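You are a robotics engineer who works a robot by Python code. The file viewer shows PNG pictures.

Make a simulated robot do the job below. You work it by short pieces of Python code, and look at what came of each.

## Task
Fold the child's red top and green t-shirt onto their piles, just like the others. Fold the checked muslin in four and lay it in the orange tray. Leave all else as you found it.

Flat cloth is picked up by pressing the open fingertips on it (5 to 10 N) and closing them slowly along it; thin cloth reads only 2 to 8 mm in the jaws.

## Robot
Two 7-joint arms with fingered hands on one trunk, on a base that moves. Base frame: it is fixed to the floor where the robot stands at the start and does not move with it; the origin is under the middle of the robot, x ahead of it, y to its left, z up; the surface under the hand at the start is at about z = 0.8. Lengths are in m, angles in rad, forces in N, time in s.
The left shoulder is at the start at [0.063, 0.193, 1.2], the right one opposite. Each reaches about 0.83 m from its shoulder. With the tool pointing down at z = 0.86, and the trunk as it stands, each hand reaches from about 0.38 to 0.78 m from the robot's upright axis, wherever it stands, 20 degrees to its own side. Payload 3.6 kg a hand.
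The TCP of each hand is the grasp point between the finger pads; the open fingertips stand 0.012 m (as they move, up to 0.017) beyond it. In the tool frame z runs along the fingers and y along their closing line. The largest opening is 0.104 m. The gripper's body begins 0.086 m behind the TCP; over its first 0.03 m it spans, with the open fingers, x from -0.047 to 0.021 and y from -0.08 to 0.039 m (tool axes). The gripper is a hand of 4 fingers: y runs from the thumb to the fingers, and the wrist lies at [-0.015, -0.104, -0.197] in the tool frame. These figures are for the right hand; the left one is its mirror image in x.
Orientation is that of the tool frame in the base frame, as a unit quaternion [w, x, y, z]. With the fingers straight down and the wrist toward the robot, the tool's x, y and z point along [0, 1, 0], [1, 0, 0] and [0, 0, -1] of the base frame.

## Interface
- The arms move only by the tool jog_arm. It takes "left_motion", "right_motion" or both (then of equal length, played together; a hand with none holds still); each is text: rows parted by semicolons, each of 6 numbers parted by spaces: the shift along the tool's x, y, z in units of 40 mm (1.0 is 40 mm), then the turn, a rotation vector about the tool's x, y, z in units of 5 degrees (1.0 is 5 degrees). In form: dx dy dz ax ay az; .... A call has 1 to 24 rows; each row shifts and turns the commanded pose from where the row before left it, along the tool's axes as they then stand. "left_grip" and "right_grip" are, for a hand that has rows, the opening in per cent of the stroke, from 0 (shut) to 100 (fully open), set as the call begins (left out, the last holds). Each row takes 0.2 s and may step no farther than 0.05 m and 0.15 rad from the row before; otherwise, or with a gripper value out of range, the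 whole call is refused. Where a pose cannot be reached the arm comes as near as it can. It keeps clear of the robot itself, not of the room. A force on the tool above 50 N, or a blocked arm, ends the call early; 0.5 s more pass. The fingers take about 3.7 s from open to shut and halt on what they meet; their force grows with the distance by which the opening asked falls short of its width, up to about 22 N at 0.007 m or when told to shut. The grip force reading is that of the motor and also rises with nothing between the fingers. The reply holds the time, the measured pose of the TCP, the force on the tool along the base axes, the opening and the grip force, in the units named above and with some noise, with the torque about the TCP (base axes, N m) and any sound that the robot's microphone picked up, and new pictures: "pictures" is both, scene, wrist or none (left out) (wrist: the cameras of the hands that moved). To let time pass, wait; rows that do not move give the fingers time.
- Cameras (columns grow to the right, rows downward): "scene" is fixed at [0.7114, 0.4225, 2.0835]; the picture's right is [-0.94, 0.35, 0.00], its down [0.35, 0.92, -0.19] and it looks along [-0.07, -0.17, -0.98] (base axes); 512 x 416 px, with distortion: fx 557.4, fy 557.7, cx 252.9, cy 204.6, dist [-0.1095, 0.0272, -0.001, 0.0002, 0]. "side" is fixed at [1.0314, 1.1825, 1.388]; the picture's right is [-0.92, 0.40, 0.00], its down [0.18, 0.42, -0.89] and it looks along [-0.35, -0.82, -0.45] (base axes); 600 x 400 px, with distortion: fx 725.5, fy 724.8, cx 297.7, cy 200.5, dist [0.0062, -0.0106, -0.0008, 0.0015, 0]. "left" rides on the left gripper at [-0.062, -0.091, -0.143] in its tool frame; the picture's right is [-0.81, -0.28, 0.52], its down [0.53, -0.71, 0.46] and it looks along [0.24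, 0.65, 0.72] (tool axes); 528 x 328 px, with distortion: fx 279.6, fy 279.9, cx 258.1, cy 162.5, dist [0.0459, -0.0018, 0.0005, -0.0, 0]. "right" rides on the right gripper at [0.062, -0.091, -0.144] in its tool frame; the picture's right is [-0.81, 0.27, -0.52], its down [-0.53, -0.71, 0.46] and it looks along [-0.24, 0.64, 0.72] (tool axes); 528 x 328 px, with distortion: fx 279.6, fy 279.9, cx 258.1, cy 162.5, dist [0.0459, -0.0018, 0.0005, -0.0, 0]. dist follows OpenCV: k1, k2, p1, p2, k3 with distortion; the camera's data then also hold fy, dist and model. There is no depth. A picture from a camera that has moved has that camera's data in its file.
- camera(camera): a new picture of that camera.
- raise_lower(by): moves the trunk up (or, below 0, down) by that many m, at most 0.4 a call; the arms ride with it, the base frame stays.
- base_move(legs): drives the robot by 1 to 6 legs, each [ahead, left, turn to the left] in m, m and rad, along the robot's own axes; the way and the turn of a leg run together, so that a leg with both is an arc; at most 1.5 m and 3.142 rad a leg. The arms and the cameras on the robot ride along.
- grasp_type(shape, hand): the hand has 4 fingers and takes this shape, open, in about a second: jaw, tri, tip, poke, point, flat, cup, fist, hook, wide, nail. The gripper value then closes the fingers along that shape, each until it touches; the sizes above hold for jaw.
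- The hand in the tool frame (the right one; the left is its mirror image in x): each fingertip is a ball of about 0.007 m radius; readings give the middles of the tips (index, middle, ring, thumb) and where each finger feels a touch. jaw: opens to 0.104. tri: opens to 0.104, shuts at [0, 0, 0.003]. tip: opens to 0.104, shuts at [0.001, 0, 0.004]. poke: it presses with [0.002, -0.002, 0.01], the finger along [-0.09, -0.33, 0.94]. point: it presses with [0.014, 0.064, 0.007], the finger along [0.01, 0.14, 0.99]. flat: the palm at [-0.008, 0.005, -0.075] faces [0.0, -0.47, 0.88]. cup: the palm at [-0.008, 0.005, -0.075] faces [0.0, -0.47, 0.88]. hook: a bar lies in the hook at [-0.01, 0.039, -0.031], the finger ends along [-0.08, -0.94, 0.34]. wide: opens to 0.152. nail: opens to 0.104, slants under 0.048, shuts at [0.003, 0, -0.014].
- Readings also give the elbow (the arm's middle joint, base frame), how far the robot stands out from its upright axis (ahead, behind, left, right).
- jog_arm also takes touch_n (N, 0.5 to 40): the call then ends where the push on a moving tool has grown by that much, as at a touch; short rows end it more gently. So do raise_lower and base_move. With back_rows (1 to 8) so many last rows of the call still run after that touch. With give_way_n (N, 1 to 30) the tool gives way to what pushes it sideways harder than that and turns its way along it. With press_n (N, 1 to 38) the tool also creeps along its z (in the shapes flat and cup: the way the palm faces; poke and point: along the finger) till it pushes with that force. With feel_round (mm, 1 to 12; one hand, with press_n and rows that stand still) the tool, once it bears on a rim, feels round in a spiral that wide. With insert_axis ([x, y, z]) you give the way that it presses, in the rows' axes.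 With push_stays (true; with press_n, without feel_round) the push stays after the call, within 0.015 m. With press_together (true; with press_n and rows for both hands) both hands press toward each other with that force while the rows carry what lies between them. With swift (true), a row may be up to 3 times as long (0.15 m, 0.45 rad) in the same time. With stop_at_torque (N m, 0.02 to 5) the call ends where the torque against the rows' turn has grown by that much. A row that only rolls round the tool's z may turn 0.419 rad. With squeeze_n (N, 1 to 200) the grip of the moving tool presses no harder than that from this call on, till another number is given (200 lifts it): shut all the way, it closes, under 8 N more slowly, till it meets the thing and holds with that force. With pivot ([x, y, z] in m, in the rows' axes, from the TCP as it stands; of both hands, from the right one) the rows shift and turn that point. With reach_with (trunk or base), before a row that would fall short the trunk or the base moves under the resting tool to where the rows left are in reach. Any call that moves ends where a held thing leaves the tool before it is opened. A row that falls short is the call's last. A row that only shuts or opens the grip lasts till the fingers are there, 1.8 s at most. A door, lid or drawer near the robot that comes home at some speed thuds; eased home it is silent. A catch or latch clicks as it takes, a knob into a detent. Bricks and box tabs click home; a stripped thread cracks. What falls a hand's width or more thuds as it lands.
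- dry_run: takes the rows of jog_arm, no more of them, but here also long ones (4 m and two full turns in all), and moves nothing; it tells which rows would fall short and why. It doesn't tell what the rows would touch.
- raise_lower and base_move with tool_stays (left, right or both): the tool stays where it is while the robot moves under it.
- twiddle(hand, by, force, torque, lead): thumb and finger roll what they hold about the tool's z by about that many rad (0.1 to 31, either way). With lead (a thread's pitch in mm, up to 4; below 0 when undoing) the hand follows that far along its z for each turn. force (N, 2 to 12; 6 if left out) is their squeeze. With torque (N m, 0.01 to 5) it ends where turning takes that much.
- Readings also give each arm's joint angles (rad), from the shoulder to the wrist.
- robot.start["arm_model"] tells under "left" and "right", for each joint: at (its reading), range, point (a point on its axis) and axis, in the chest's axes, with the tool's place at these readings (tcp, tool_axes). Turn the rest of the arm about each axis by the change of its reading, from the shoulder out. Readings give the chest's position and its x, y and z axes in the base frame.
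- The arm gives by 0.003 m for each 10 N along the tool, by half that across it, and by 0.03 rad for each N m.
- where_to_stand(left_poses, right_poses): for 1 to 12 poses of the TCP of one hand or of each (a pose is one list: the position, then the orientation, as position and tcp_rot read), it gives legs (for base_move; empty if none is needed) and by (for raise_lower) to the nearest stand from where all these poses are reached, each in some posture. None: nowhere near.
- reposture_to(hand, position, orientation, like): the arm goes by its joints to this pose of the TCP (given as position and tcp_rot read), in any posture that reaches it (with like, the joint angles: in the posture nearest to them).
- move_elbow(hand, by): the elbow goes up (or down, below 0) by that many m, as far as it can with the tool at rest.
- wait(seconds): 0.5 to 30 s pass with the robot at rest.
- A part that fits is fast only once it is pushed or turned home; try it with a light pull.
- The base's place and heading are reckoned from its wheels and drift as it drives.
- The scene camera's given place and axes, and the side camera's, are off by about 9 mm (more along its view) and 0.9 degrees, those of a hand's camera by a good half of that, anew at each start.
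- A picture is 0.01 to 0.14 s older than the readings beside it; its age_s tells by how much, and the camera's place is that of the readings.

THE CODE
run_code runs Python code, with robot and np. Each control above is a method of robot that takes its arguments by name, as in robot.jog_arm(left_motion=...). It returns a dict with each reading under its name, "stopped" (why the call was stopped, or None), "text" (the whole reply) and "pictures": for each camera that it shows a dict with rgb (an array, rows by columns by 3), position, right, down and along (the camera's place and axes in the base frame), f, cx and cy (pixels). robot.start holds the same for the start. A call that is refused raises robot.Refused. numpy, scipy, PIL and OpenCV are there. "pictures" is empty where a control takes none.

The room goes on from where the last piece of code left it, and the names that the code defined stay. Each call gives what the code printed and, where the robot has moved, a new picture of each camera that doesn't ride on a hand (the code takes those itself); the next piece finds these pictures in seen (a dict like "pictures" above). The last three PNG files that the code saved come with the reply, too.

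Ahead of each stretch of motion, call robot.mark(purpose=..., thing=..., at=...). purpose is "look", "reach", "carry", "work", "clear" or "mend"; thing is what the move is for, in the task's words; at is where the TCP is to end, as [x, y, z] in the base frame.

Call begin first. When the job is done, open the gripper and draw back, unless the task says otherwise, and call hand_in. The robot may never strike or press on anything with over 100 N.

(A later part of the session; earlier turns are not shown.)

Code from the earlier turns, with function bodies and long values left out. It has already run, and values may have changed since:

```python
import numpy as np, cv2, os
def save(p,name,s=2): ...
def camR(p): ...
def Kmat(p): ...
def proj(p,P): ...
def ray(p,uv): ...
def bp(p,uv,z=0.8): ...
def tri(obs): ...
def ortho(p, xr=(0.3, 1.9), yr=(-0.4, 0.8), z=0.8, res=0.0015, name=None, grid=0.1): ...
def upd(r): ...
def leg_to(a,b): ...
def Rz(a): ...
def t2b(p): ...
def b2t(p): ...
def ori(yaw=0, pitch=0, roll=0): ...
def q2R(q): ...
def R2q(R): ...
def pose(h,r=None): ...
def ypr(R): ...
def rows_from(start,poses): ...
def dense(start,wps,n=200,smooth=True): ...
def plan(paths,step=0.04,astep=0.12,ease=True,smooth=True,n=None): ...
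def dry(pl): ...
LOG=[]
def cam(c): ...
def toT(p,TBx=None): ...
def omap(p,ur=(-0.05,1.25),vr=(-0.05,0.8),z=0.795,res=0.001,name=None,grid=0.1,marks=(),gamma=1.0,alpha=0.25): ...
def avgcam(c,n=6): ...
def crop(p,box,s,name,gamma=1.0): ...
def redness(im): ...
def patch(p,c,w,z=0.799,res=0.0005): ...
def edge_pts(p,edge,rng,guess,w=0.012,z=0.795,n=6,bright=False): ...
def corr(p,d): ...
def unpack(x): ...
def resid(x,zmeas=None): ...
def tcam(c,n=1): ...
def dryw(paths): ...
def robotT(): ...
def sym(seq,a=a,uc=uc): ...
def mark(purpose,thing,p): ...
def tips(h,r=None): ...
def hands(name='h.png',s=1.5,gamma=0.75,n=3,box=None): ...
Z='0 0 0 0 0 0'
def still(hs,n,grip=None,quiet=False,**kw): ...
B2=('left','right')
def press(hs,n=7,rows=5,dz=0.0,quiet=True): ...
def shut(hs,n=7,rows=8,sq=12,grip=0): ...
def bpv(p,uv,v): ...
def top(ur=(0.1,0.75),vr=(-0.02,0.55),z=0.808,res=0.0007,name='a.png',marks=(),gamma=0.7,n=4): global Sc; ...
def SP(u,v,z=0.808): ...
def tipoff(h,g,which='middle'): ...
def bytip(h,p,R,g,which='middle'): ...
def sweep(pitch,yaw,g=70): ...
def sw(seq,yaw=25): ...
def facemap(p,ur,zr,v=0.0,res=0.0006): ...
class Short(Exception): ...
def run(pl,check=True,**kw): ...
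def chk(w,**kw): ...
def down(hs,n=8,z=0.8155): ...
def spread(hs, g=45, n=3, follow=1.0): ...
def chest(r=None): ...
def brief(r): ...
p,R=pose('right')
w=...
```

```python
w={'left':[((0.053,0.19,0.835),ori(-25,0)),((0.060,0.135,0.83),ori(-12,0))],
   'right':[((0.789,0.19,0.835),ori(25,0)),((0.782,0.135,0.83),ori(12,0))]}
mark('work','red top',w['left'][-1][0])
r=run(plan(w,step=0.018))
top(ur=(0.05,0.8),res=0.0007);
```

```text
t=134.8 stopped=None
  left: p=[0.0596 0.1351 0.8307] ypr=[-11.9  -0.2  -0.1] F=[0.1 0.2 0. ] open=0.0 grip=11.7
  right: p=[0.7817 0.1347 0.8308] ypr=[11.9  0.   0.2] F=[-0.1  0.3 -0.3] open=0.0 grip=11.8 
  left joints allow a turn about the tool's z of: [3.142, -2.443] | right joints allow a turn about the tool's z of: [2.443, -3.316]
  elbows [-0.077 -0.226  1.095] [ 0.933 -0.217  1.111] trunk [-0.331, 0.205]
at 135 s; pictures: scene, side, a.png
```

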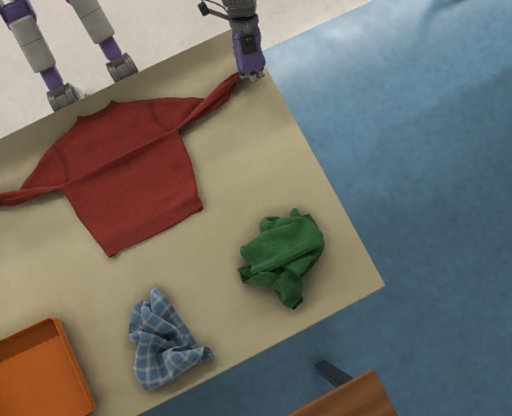

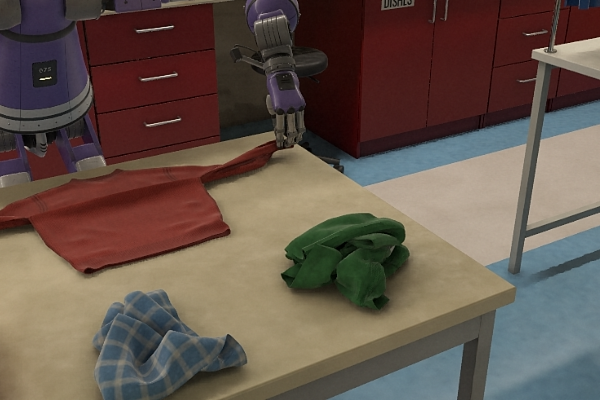

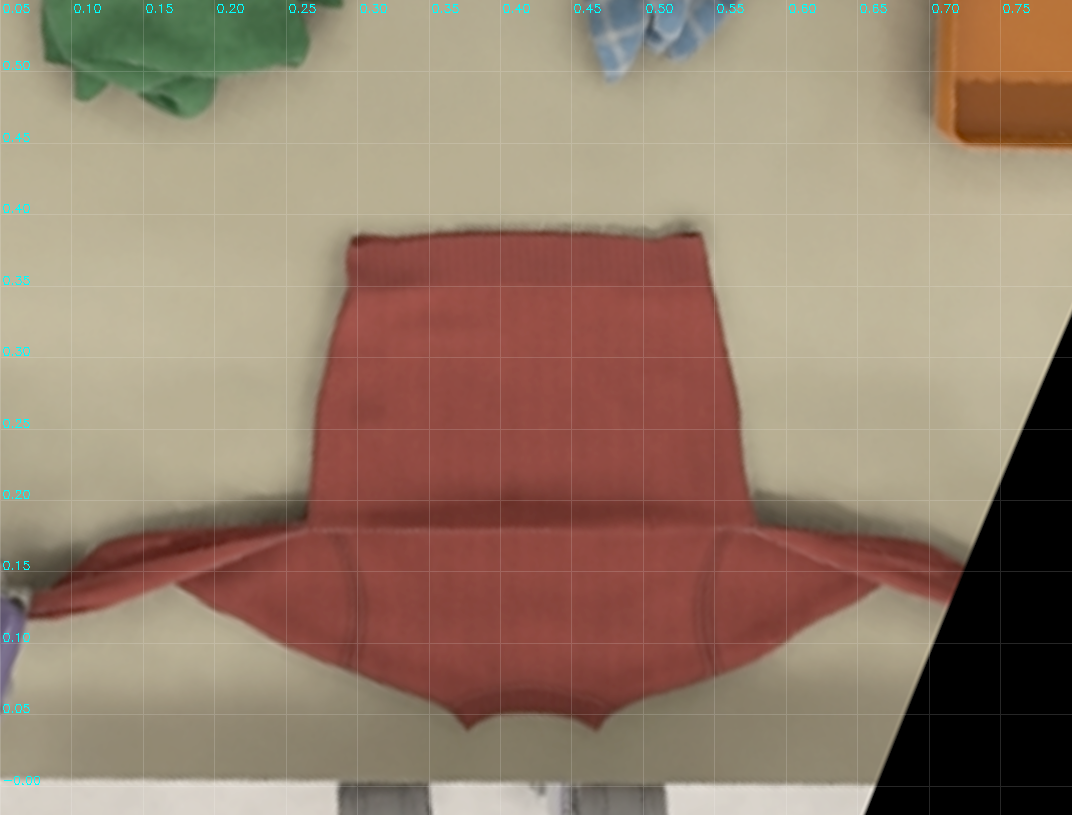

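```python
w={'left':[((0.068,0.20,0.835),ori(-26,0)),((0.078,0.258,0.82),ori(-38,0))],
   'right':[((0.774,0.20,0.835),ori(24,0)),((0.764,0.258,0.824),ori(34,0))]}
mark('mend','red top',w['left'][-1][0])
r=run(plan(w,step=0.025),quiet=True)
r=still(['left'],5,grip=40,quiet=True)
w={'left':[((0.085,0.252,0.865),ori(-40,0)),((0.30,0.13,0.88),ori(-58,0)),((0.42,0.088,0.85),ori(-68,0)),((0.42,0.088,0.82),ori(-68,0))]}
mark('mend','red top',w['left'][-1][0])
r=run(plan(w,step=0.04),grip={'left':62},quiet=True)
r=down(['left'],n=3,z=0.816)
p,R=pose('left')
r=run(plan({'left':[(p+[0,-0.036,0],R)]},step=0.009),press_n=3)
Dc=tcam('side',3); crop(Dc,(0,130,310,330),3.5,'b.png',0.6); top(ur=(0.05,0.8),res=0.0007);
```

```text
press left p [0.4199 0.0875 0.8119] F [-0.3  0.   3.2] centre of load (tool) [ 0.007  0.012 -0.001] None
t=145.3 stopped=None
  left: p=[0.4198 0.0527 0.8119] ypr=[-68.    0.    0.4] F=[-0.2  1.6  5.1] open=0.0637 grip=0.2
  right: p=[0.7653 0.2576 0.8231] ypr=[33.7  0.1 -0. ] F=[ 0.1  0.3 -0.5] open=0.0 grip=12.6 
  left joints allow a turn about the tool's z of: [3.665, -1.047]
  elbows [ 0.071 -0.074  0.897] [ 0.897 -0.104  1.033] trunk [-0.331, 0.205]
at 145 s; pictures: scene, side, b.png, a.png
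```

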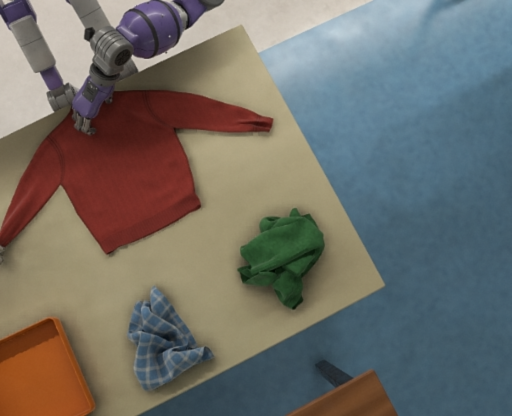

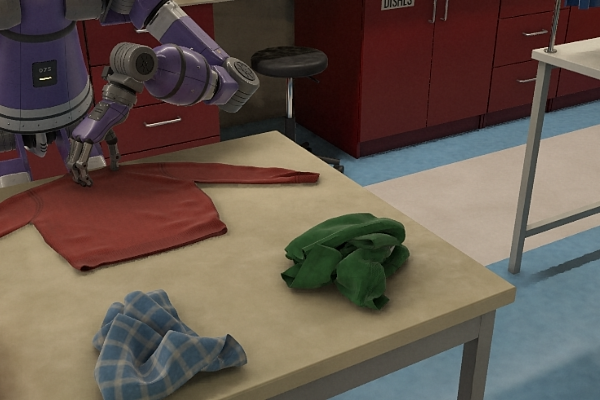

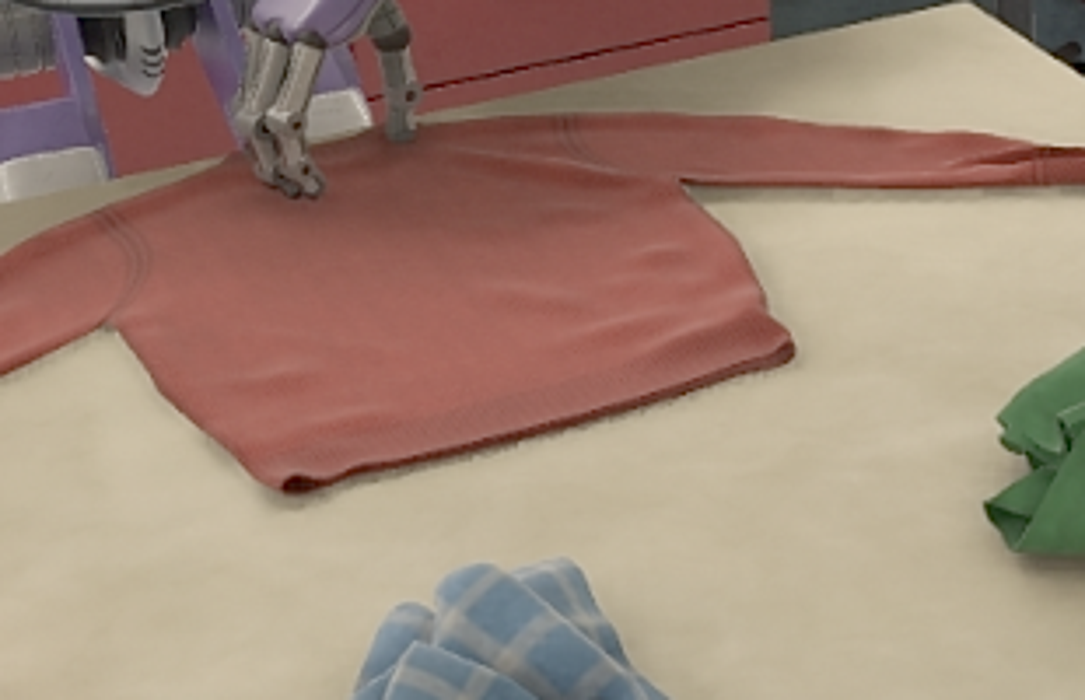

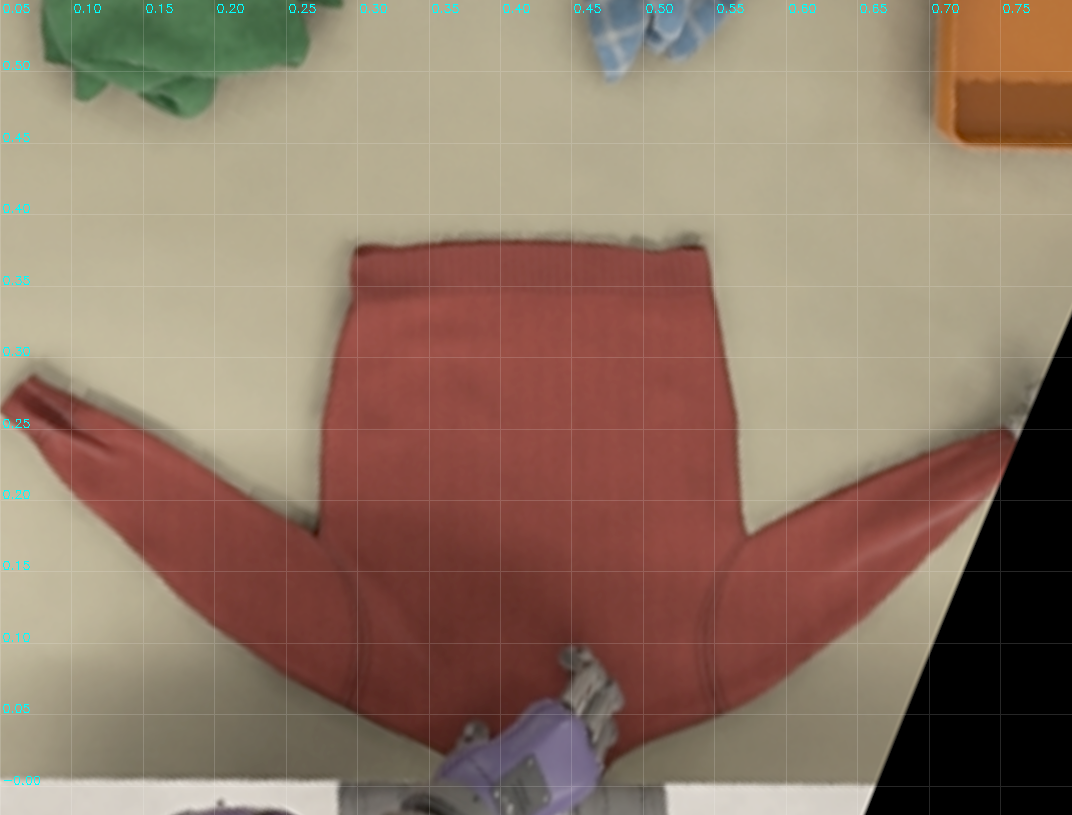

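```python
p,R=pose('left')
w={'left':[(p+[-0.008,0.012,0.05],ori(-66,0)),((0.22,0.18,0.90),ori(-50,0)),((0.07,0.255,0.88),ori(-38,0))]}
mark('clear','red top',w['left'][-1][0])
r=run(plan(w,step=0.042),grip={'left':44},quiet=True)
w={'right':[((0.745,0.259,0.875),ori(35,0)),((0.67,0.26,0.95),ori(38,0)),((0.51,0.26,1.01),ori(42,0)),((0.35,0.26,0.97),ori(46,0)),((0.265,0.258,0.87),ori(48,0))]}
mark('work','red top',w['right'][-1][0])
r=run(plan(w,step=0.028))
Dc=tcam('side',3); crop(Dc,(0,130,310,330),3.5,'b.png',0.6); top(ur=(0.05,0.8),res=0.0007); Lc,Rc=hands()
```

```text
t=153.9 stopped=None
  left: p=[0.0699 0.2544 0.8772] ypr=[-38.2   0.1  -0.4] F=[-0.1 -0.1  0. ] open=0.0456 grip=0.1
  right: p=[0.2646 0.257  0.8699] ypr=[48.1 -0.1  0.1] F=[ 0.3  0.4 -0.2] open=0.0 grip=12.1 
  right joints allow a turn about the tool's z of: [1.571, -1.047]
  elbows [-0.015 -0.094  0.988] [0.608 0.068 1.026] trunk [-0.332, 0.204]
at 154 s; pictures: scene, side, b.png, a.png, h.png
```

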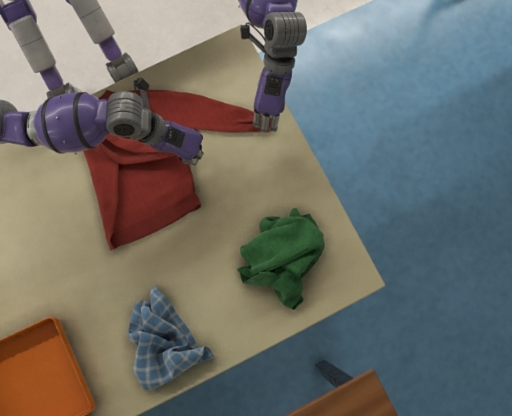

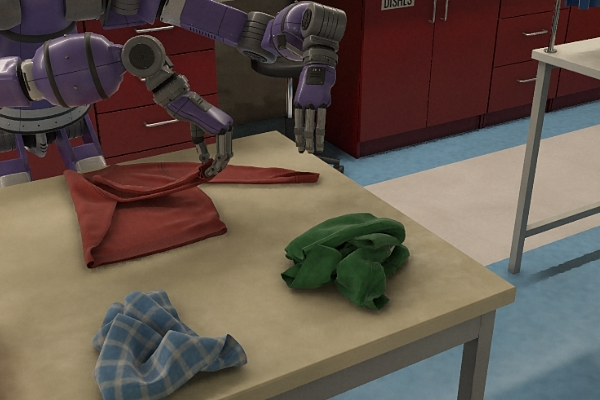

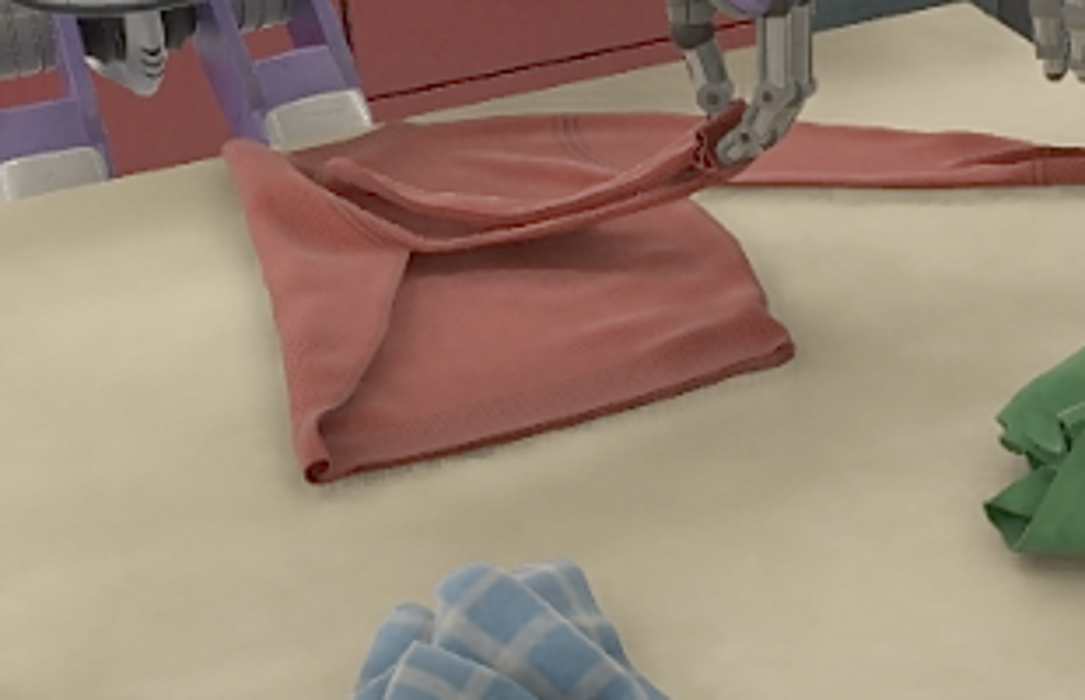

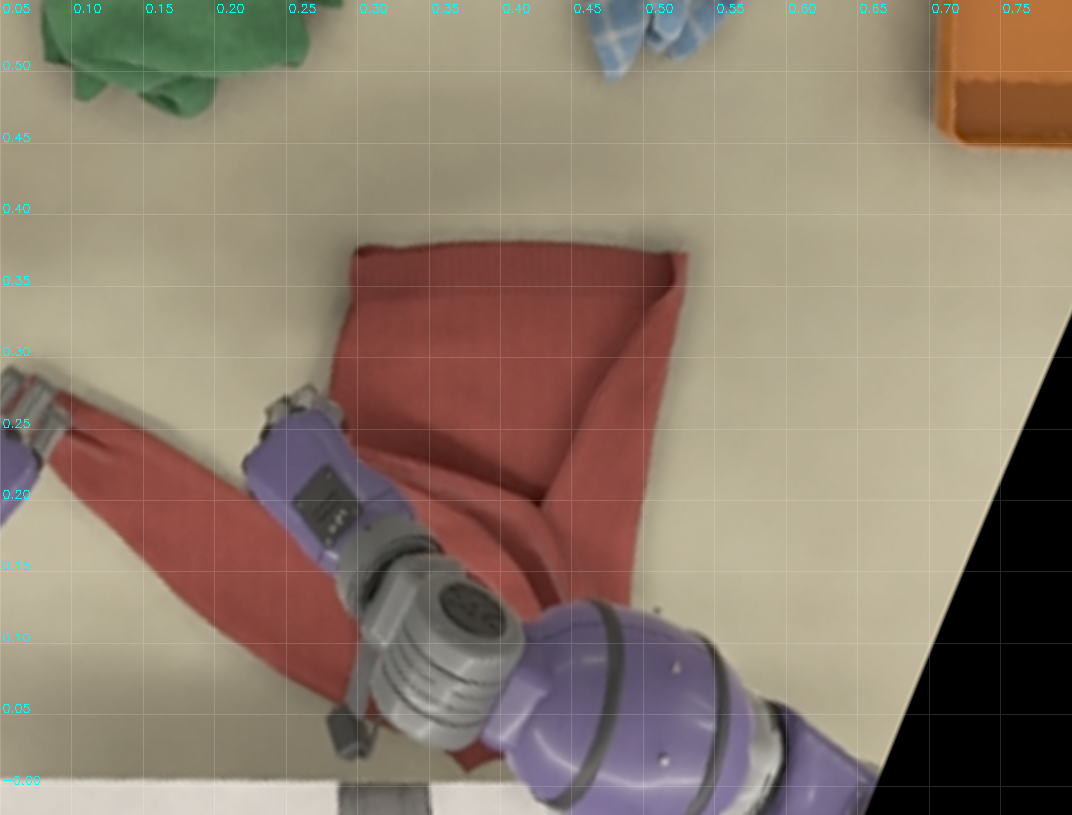

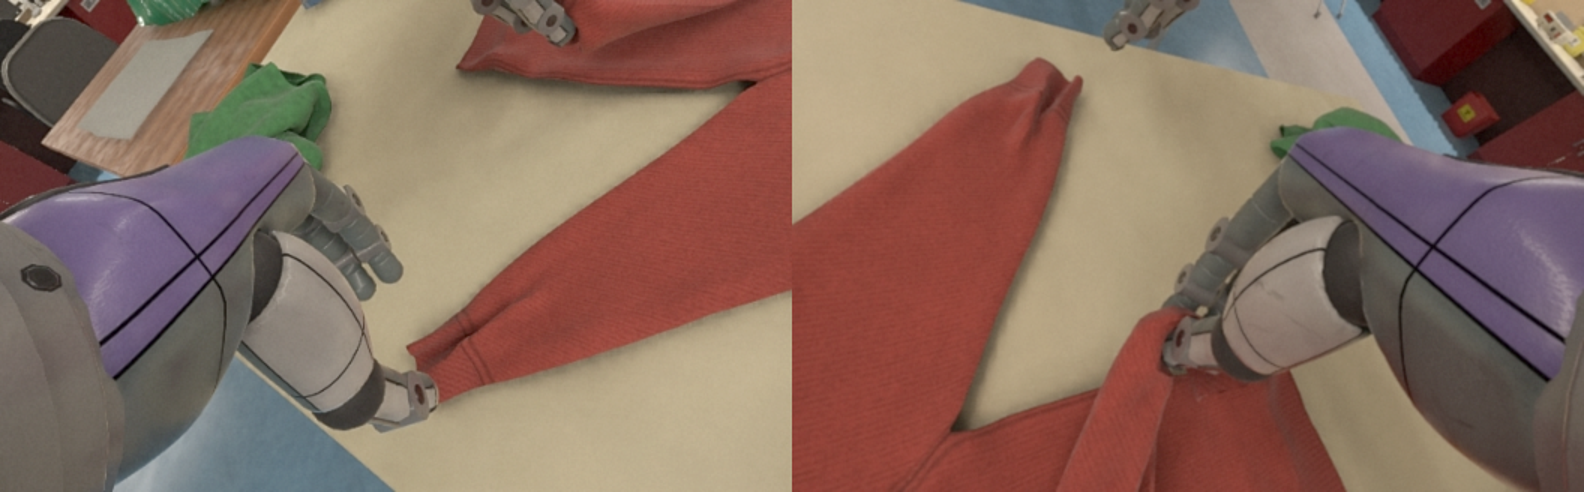

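```python
omap(Dc,ur=(0.2,0.65),vr=(-0.03,0.42),z=0.815,res=0.0006,name='a.png',grid=0.05,gamma=0.6,alpha=0.15)
for z in(0.81,0.82,0.83): print(z,np.round(bp(Dc,(65,171.5),z),3),np.round(bp(Dc,(116.5,201),z),3))
crop(Dc,(50,155,170,230),8,'b.png',0.6)
```

```text
0.81 [0.474 0.013 0.81 ] [0.426 0.188 0.81 ]
0.82 [0.478 0.036 0.82 ] [0.431 0.208 0.82 ]
0.83 [0.482 0.059 0.83 ] [0.436 0.228 0.83 ]
at 154 s; pictures: a.png, b.png
```

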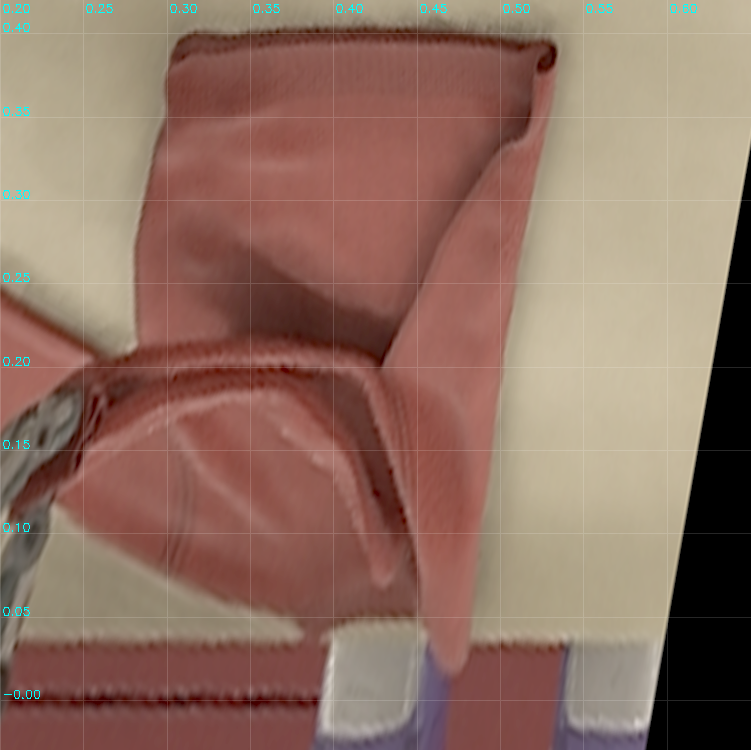

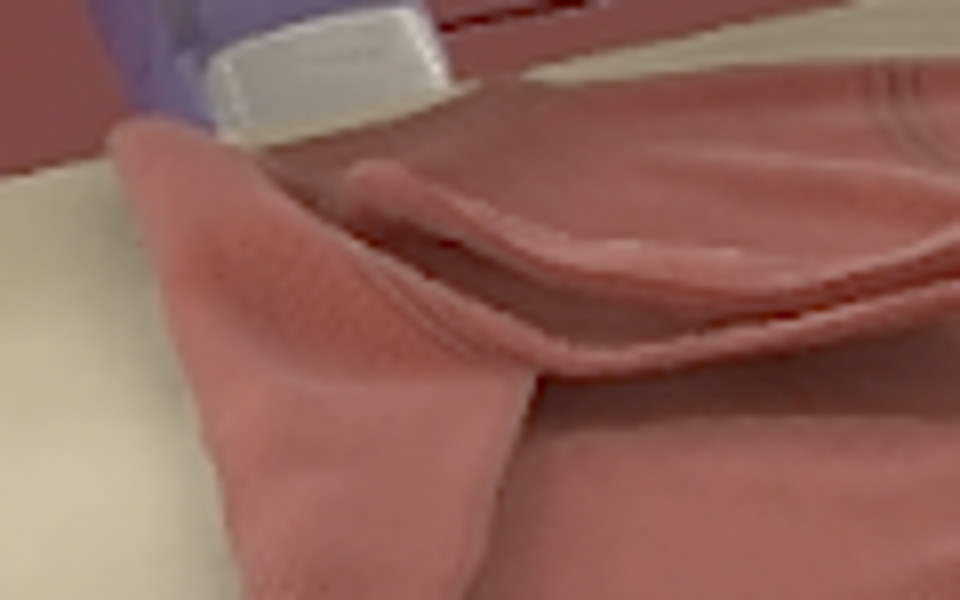

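```python
w={'right':[((0.36,0.258,0.965),ori(46,0)),((0.53,0.256,1.015),ori(42,0)),((0.66,0.255,0.975),ori(39,0)),((0.725,0.255,0.915),ori(37,0))]}
mark('mend','red top',w['right'][-1][0])
r=run(plan(w,step=0.032),quiet=True)
top(ur=(0.2,0.8),vr=(-0.03,0.42),res=0.0007,name='b.png')
w={'right':[((0.66,0.252,0.95),ori(39,0)),((0.52,0.25,0.985),ori(42,0)),((0.38,0.248,0.95),ori(46,0)),((0.305,0.246,0.87),ori(48,0))]}
mark('work','red top',w['right'][-1][0])
r=run(plan(w,step=0.028))
Dc=tcam('side',3); top(ur=(0.2,0.8),vr=(-0.03,0.42),res=0.0007)
omap(Dc,ur=(0.2,0.65),vr=(-0.03,0.42),z=0.815,res=0.0007,name='c.png',grid=0.05,gamma=0.6,alpha=0.15);
```

```text
t=162.1 stopped=None
  left: p=[0.0698 0.2545 0.8773] ypr=[-38.2   0.1  -0.4] F=[-0.1  0.1  0.1] open=0.0456 grip=0.1
  right: p=[0.3047 0.2479 0.8703] ypr=[47.5  0.2  0.3] F=[ 0.5  0.3 -0.5] open=0.0 grip=11.9 
  right joints allow a turn about the tool's z of: [1.92, -1.222]
  elbows [-0.015 -0.094  0.989] [0.65  0.065 1.018] trunk [-0.332, 0.204]
at 162 s; pictures: scene, side, b.png, a.png, c.png
```

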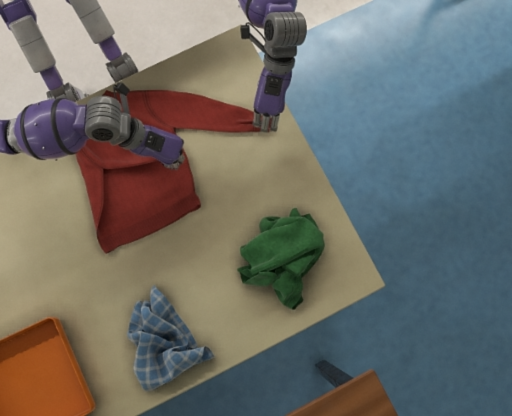

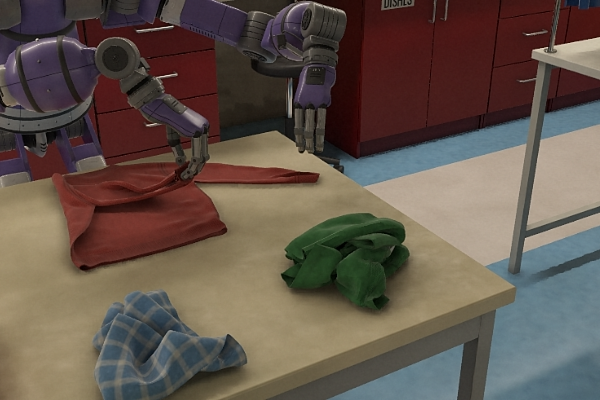

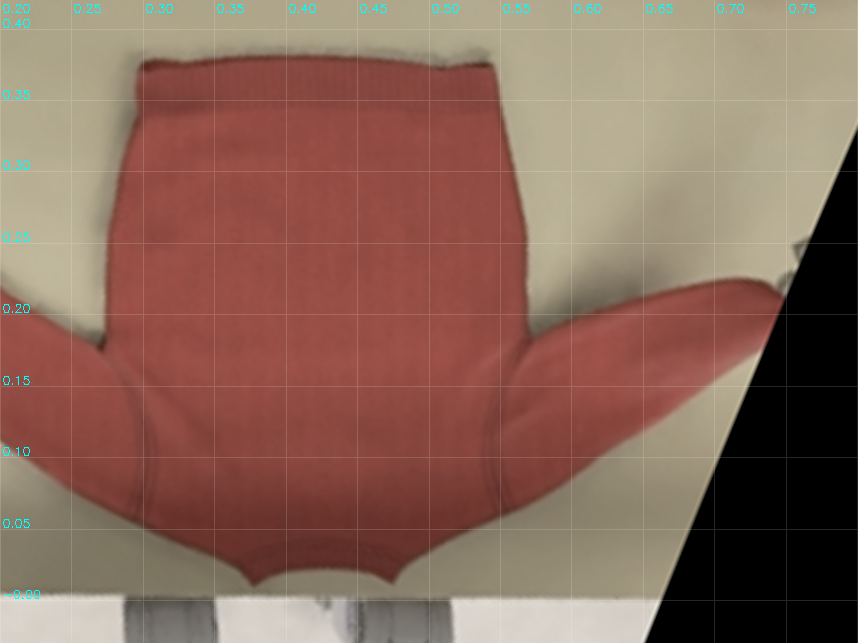

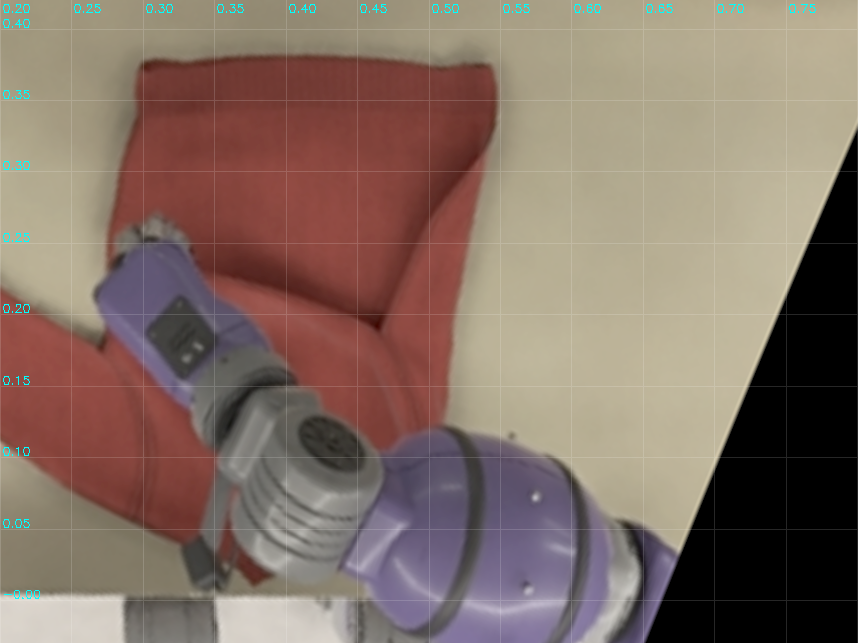

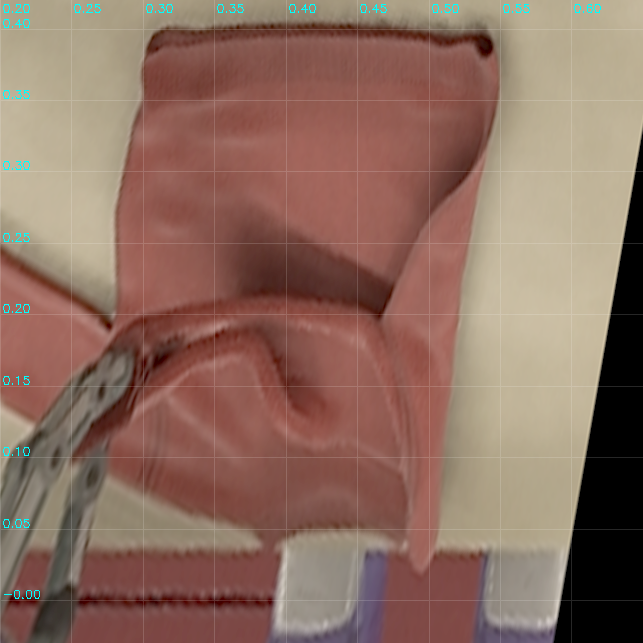

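```python
w={'right':[((0.288,0.246,0.838),ori(48,0)),((0.31,0.26,0.872),ori(50,0)),((0.365,0.295,0.895),ori(55,2)),((0.42,0.327,0.875),ori(58,4)),((0.436,0.334,0.828),ori(60,5))]}
mark('work','red top',w['right'][-1][0])
r=run(plan(w,step=0.02))
Dc=tcam('side',3); top(ur=(0.2,0.8),vr=(-0.03,0.42),res=0.0007)
crop(Dc,(30,140,250,290),4.5,'b.png',0.6)
```

```text
t=165.6 stopped=None
  left: p=[0.0698 0.2544 0.8774] ypr=[-38.2   0.1  -0.4] F=[-0.1  0.1  0.3] open=0.0456 grip=0.0
  right: p=[0.436  0.3341 0.8291] ypr=[60.1  4.8 -0.1] F=[ 0.1  0.5 -0.1] open=0.0 grip=12.5 
  right joints allow a turn about the tool's z of: [2.443, -0.524]
  elbows [-0.015 -0.094  0.988] [0.71  0.048 1.   ] trunk [-0.332, 0.204]
at 166 s; pictures: scene, side, a.png, b.png
```

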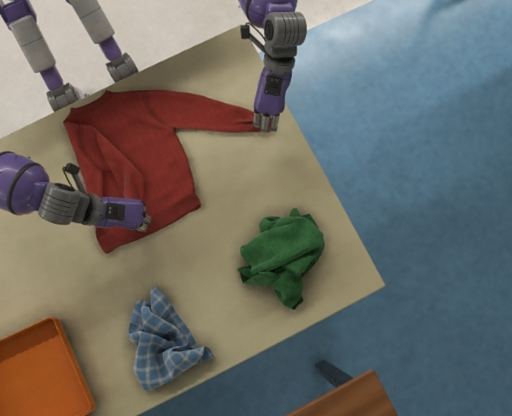

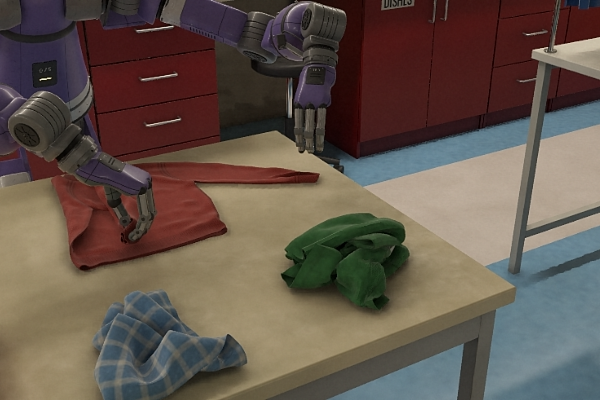

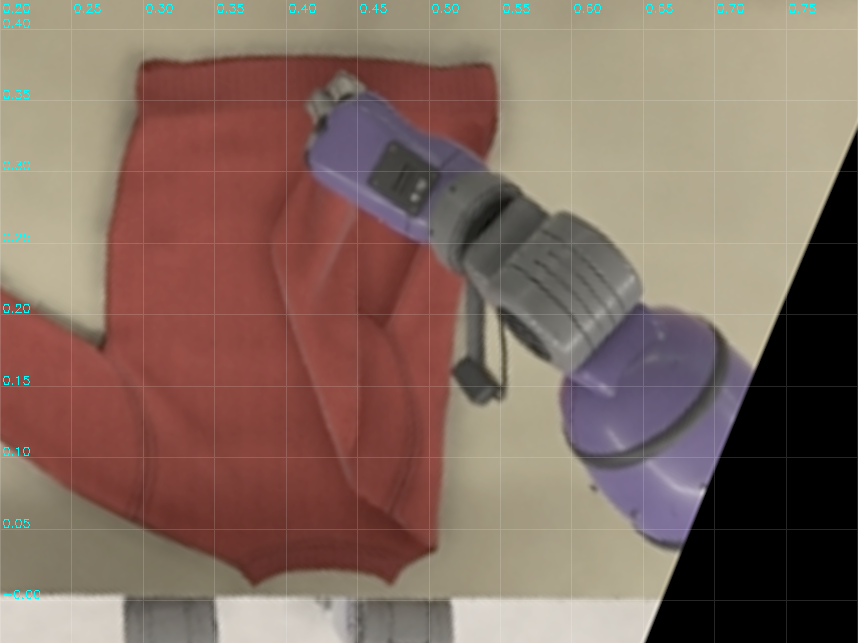

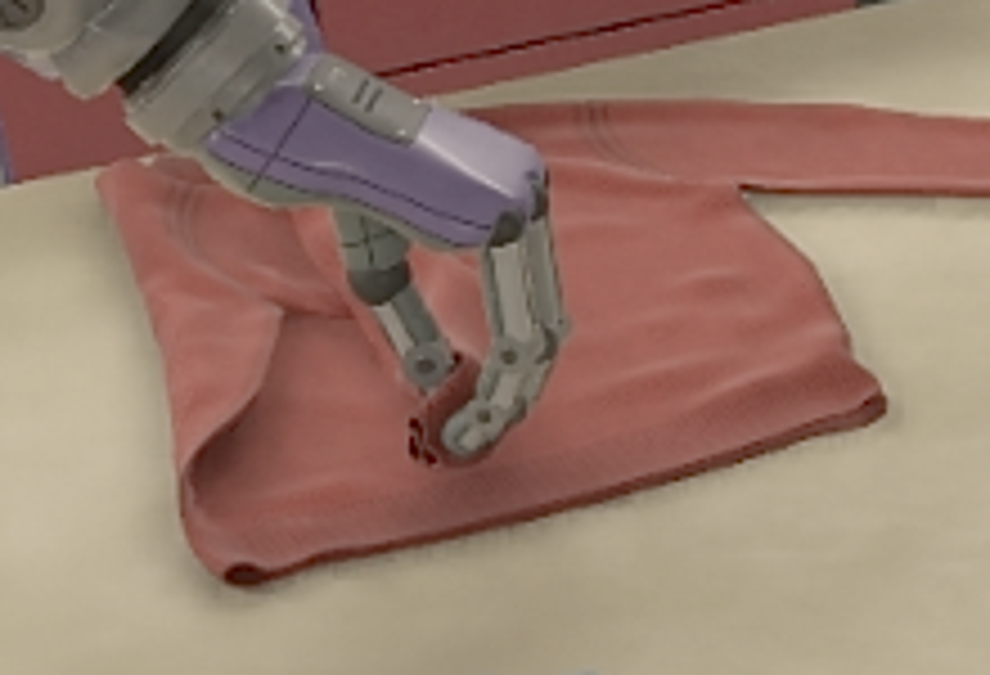

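```python
p,R=pose('right')
r=run(plan({'right':[(p+[0,0,-0.006],R)]},n=4,ease=False),grip={'right':26},quiet=True)
w={'right':[((0.44,0.337,0.862),ori(63,3)),((0.505,0.347,0.872),ori(72,0)),((0.541,0.35,0.848),ori(78,0)),((0.541,0.35,0.821),ori(78,0))]}
mark('reach','red top',(0.541,0.35,0.813))
r=run(plan(w,step=0.025))
print(tips('right'))
Dc=tcam('side',3); crop(Dc,(0,140,220,290),4.5,'b.png',0.6); Rc=tcam('right',3); crop(Rc,(0,0,528,328),2,'c.png',0.7)
```

```text
t=168.9 stopped=None
  left: p=[0.0699 0.2544 0.8773] ypr=[-38.2   0.1  -0.4] F=[-0.1  0.1  0.2] open=0.0456 grip=0.1
  right: p=[0.5411 0.3503 0.8217] ypr=[78.2  0.1 -0.1] F=[ 0.2  0.4 -0.3] open=0.0262 grip=0.0 
  right joints allow a turn about the tool's z of: [2.793, 0.0]
  elbows [-0.015 -0.094  0.988] [0.697 0.058 1.022] trunk [-0.332, 0.204]
[[0.5202 0.3484 0.8173]
 [0.5236 0.3654 0.8173]
 [0.5264 0.3803 0.8206]
 [0.5615 0.3457 0.8185]]
at 169 s; pictures: scene, side, b.png, c.png
```

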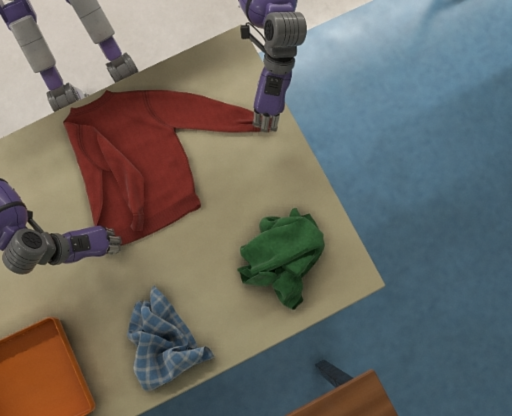

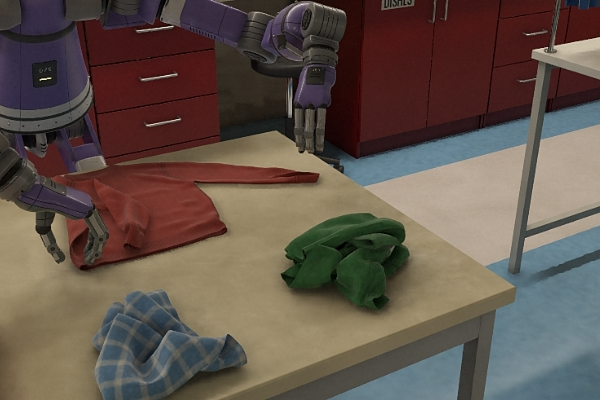

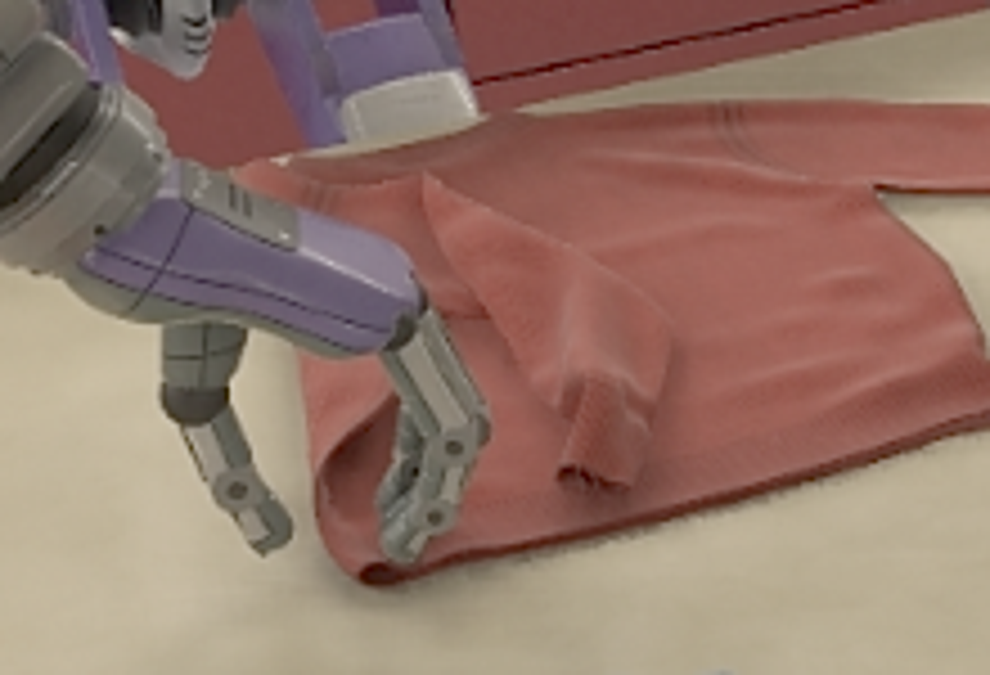

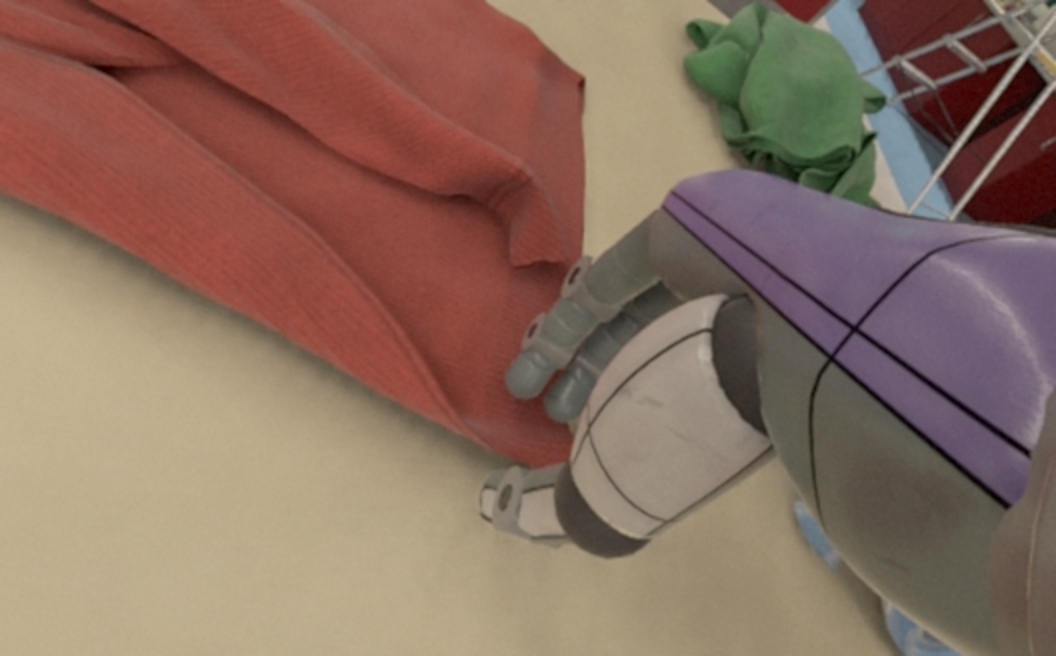

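```python
def shutf(hs,g,follow,n=7,sq=12,extra=2):
    # close while the hand travels, so that one side of the pinch stays put (follow=+1: the fingers, -1: the thumb)
    k=max(2,int(round(g/100*3.7/0.2))); fl={h:(follow[h] if isinstance(follow,dict) else follow) for h in hs}
    a={h+'_motion':'; '.join([f'0 {fl[h]*0.052*g/100/k/0.04:.4f} 0 0 0 0']*k+[Z]*extra) for h in hs}
    r=upd(robot.jog_arm(**a,**{h+'_grip':0 for h in hs},press_n=n,squeeze_n=sq)); LOG.append(r['text'])
    for h in hs: print('shut',h,'p',np.round(pose(h)[0],4),'open',r[h+'_opening'],'grip',r[h+'_grip_force'],'F',r[h+'_contact_force'],'tips',r[h+'_fingertips'],r['stopped'],'SHORT' if 'out of reach' in r['text'] else '')
    return r
r=down(['right'],n=6); r=shutf(['right'],26,1,n=6)
Rc=tcam('right',3); crop(Rc,(100,80,400,328),3,'c.png',0.7)
assert r['right_grip_force']>8
w={'right':[((0.522,0.353,0.84),ori(77,0)),((0.497,0.353,0.852),ori(76,2)),((0.472,0.353,0.832),ori(75,4))]}
mark('work','red top',w['right'][-1][0])
r=run(plan(w,step=0.012))
Dc=tcam('side',3); crop(Dc,(0,140,220,290),4.5,'b.png',0.6); top(ur=(0.2,0.8),vr=(-0.03,0.42),res=0.0007);
```

```text
press right p [0.5405 0.3504 0.8134] F [0.7 0.3 6.5] centre of load (tool) [ 0.011  0.027 -0.003] None
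shut right p [0.527  0.3535 0.8137] open 0.0 grip 11.9 F [0.3, 1.5, 6.3] tips [[0.0068, 0.0041, 0.0056], [-0.011, 0.0019, 0.0041], [-0.027, -0.0003, -0.0008], [0.0006, -0.0078, 0.0033]] None 
t=174.4 stopped=None
  left: p=[0.0699 0.2544 0.8773] ypr=[-38.2   0.1  -0.4] F=[-0.1  0.2  0.1] open=0.0456 grip=0.1
  right: p=[0.4718 0.3525 0.8281] ypr=[75.2  3.6 -0. ] F=[ 0.2  0.4 -0.2] open=0.0 grip=11.8 
  right joints allow a turn about the tool's z of: [2.618, -0.175]
  elbows [-0.015 -0.094  0.988] [0.674 0.061 1.013] trunk [-0.331, 0.205]
at 174 s; pictures: scene, side, c.png, b.png, a.png
```

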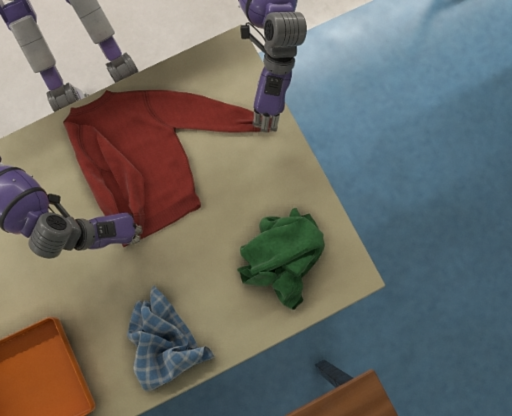

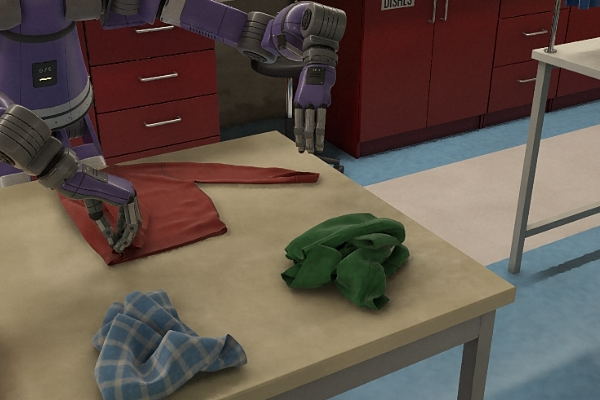

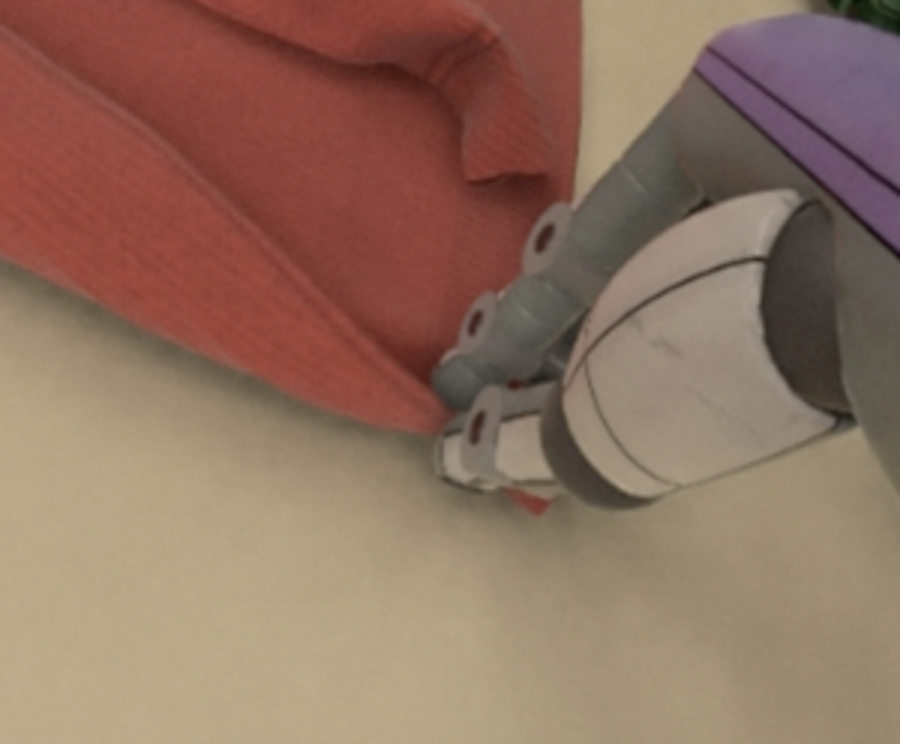

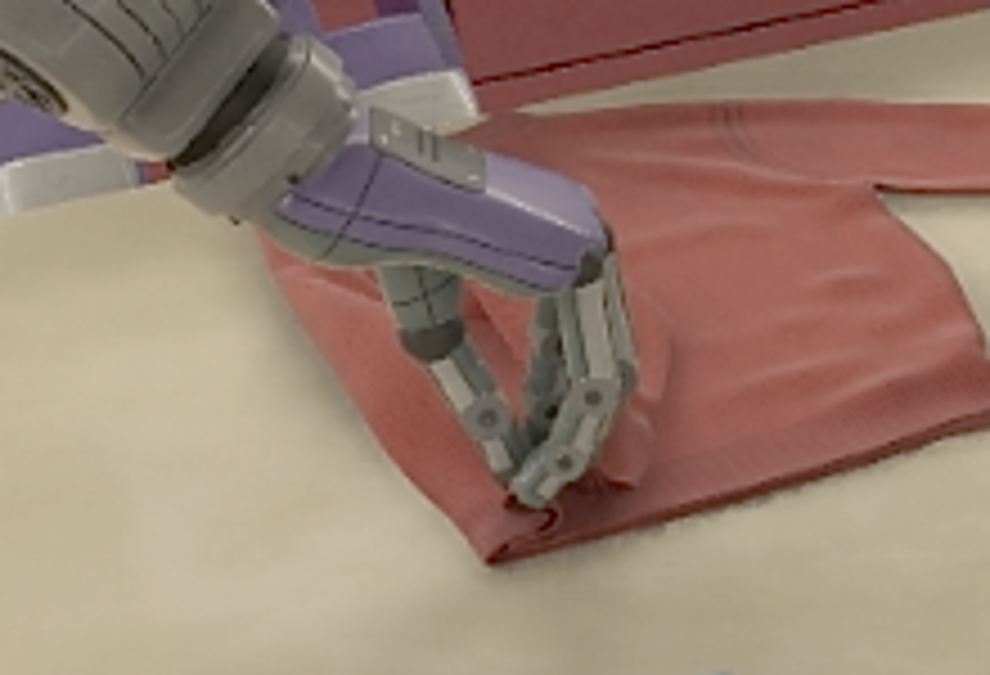

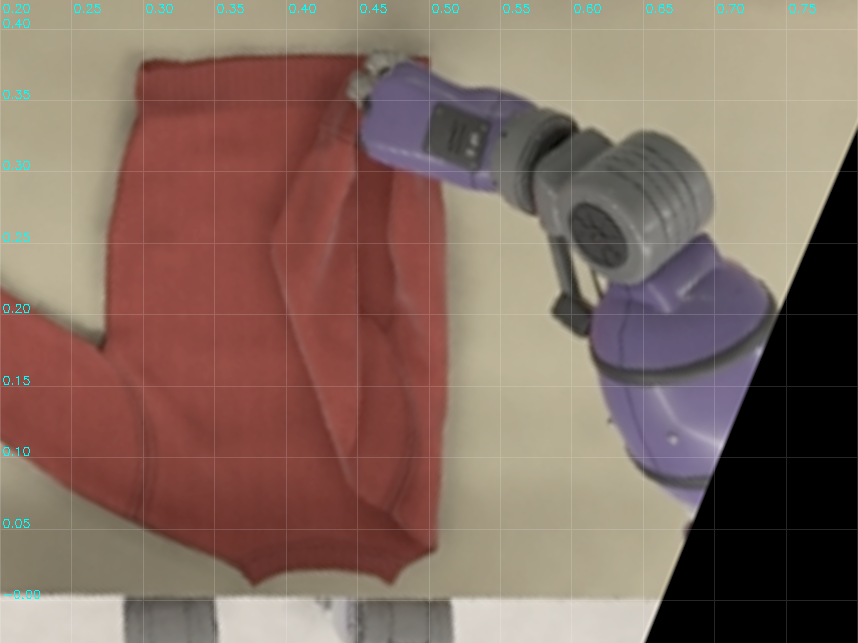

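```python
p,R=pose('right'); y=R.apply([0,1,0]); y[2]=0
mark('clear','red top',(0.68,0.30,0.93))
r=run(plan({'right':[(p+0.012*y+[0,0,-0.007],R)]},n=4,ease=False),grip={'right':22},quiet=True)
p,R=pose('right')
w={'right':[(p+[0,0,0.04],R),((0.56,0.33,0.91),ori(60,3)),((0.78,0.27,0.93),ori(35,3))]}
r=run(plan(w,step=0.035))
Dc=tcam('side',3); crop(Dc,(0,140,260,290),4,'b.png',0.6); top(ur=(0.0,0.7),vr=(-0.03,0.42),res=0.0007); Lc=tcam('left',3)
omap(Lc,ur=(0.0,0.2),vr=(0.17,0.35),z=0.808,res=0.0004,name='c.png',grid=0.02,gamma=0.6,alpha=0.15);
```

```text
t=178.8 stopped=None
  left: p=[0.0699 0.2544 0.8771] ypr=[-38.2   0.1  -0.4] F=[0.  0.1 0. ] open=0.0456 grip=0.1
  right: p=[0.7794 0.2691 0.9296] ypr=[35.   3.3  0.1] F=[ 0.5  0.5 -0.6] open=0.0235 grip=0.0 
  right joints allow a turn about the tool's z of: [3.316, -1.222]
  elbows [-0.015 -0.094  0.988] [ 0.897 -0.096  1.053] trunk [-0.331, 0.205]
at 179 s; pictures: scene, side, b.png, a.png, c.png
```

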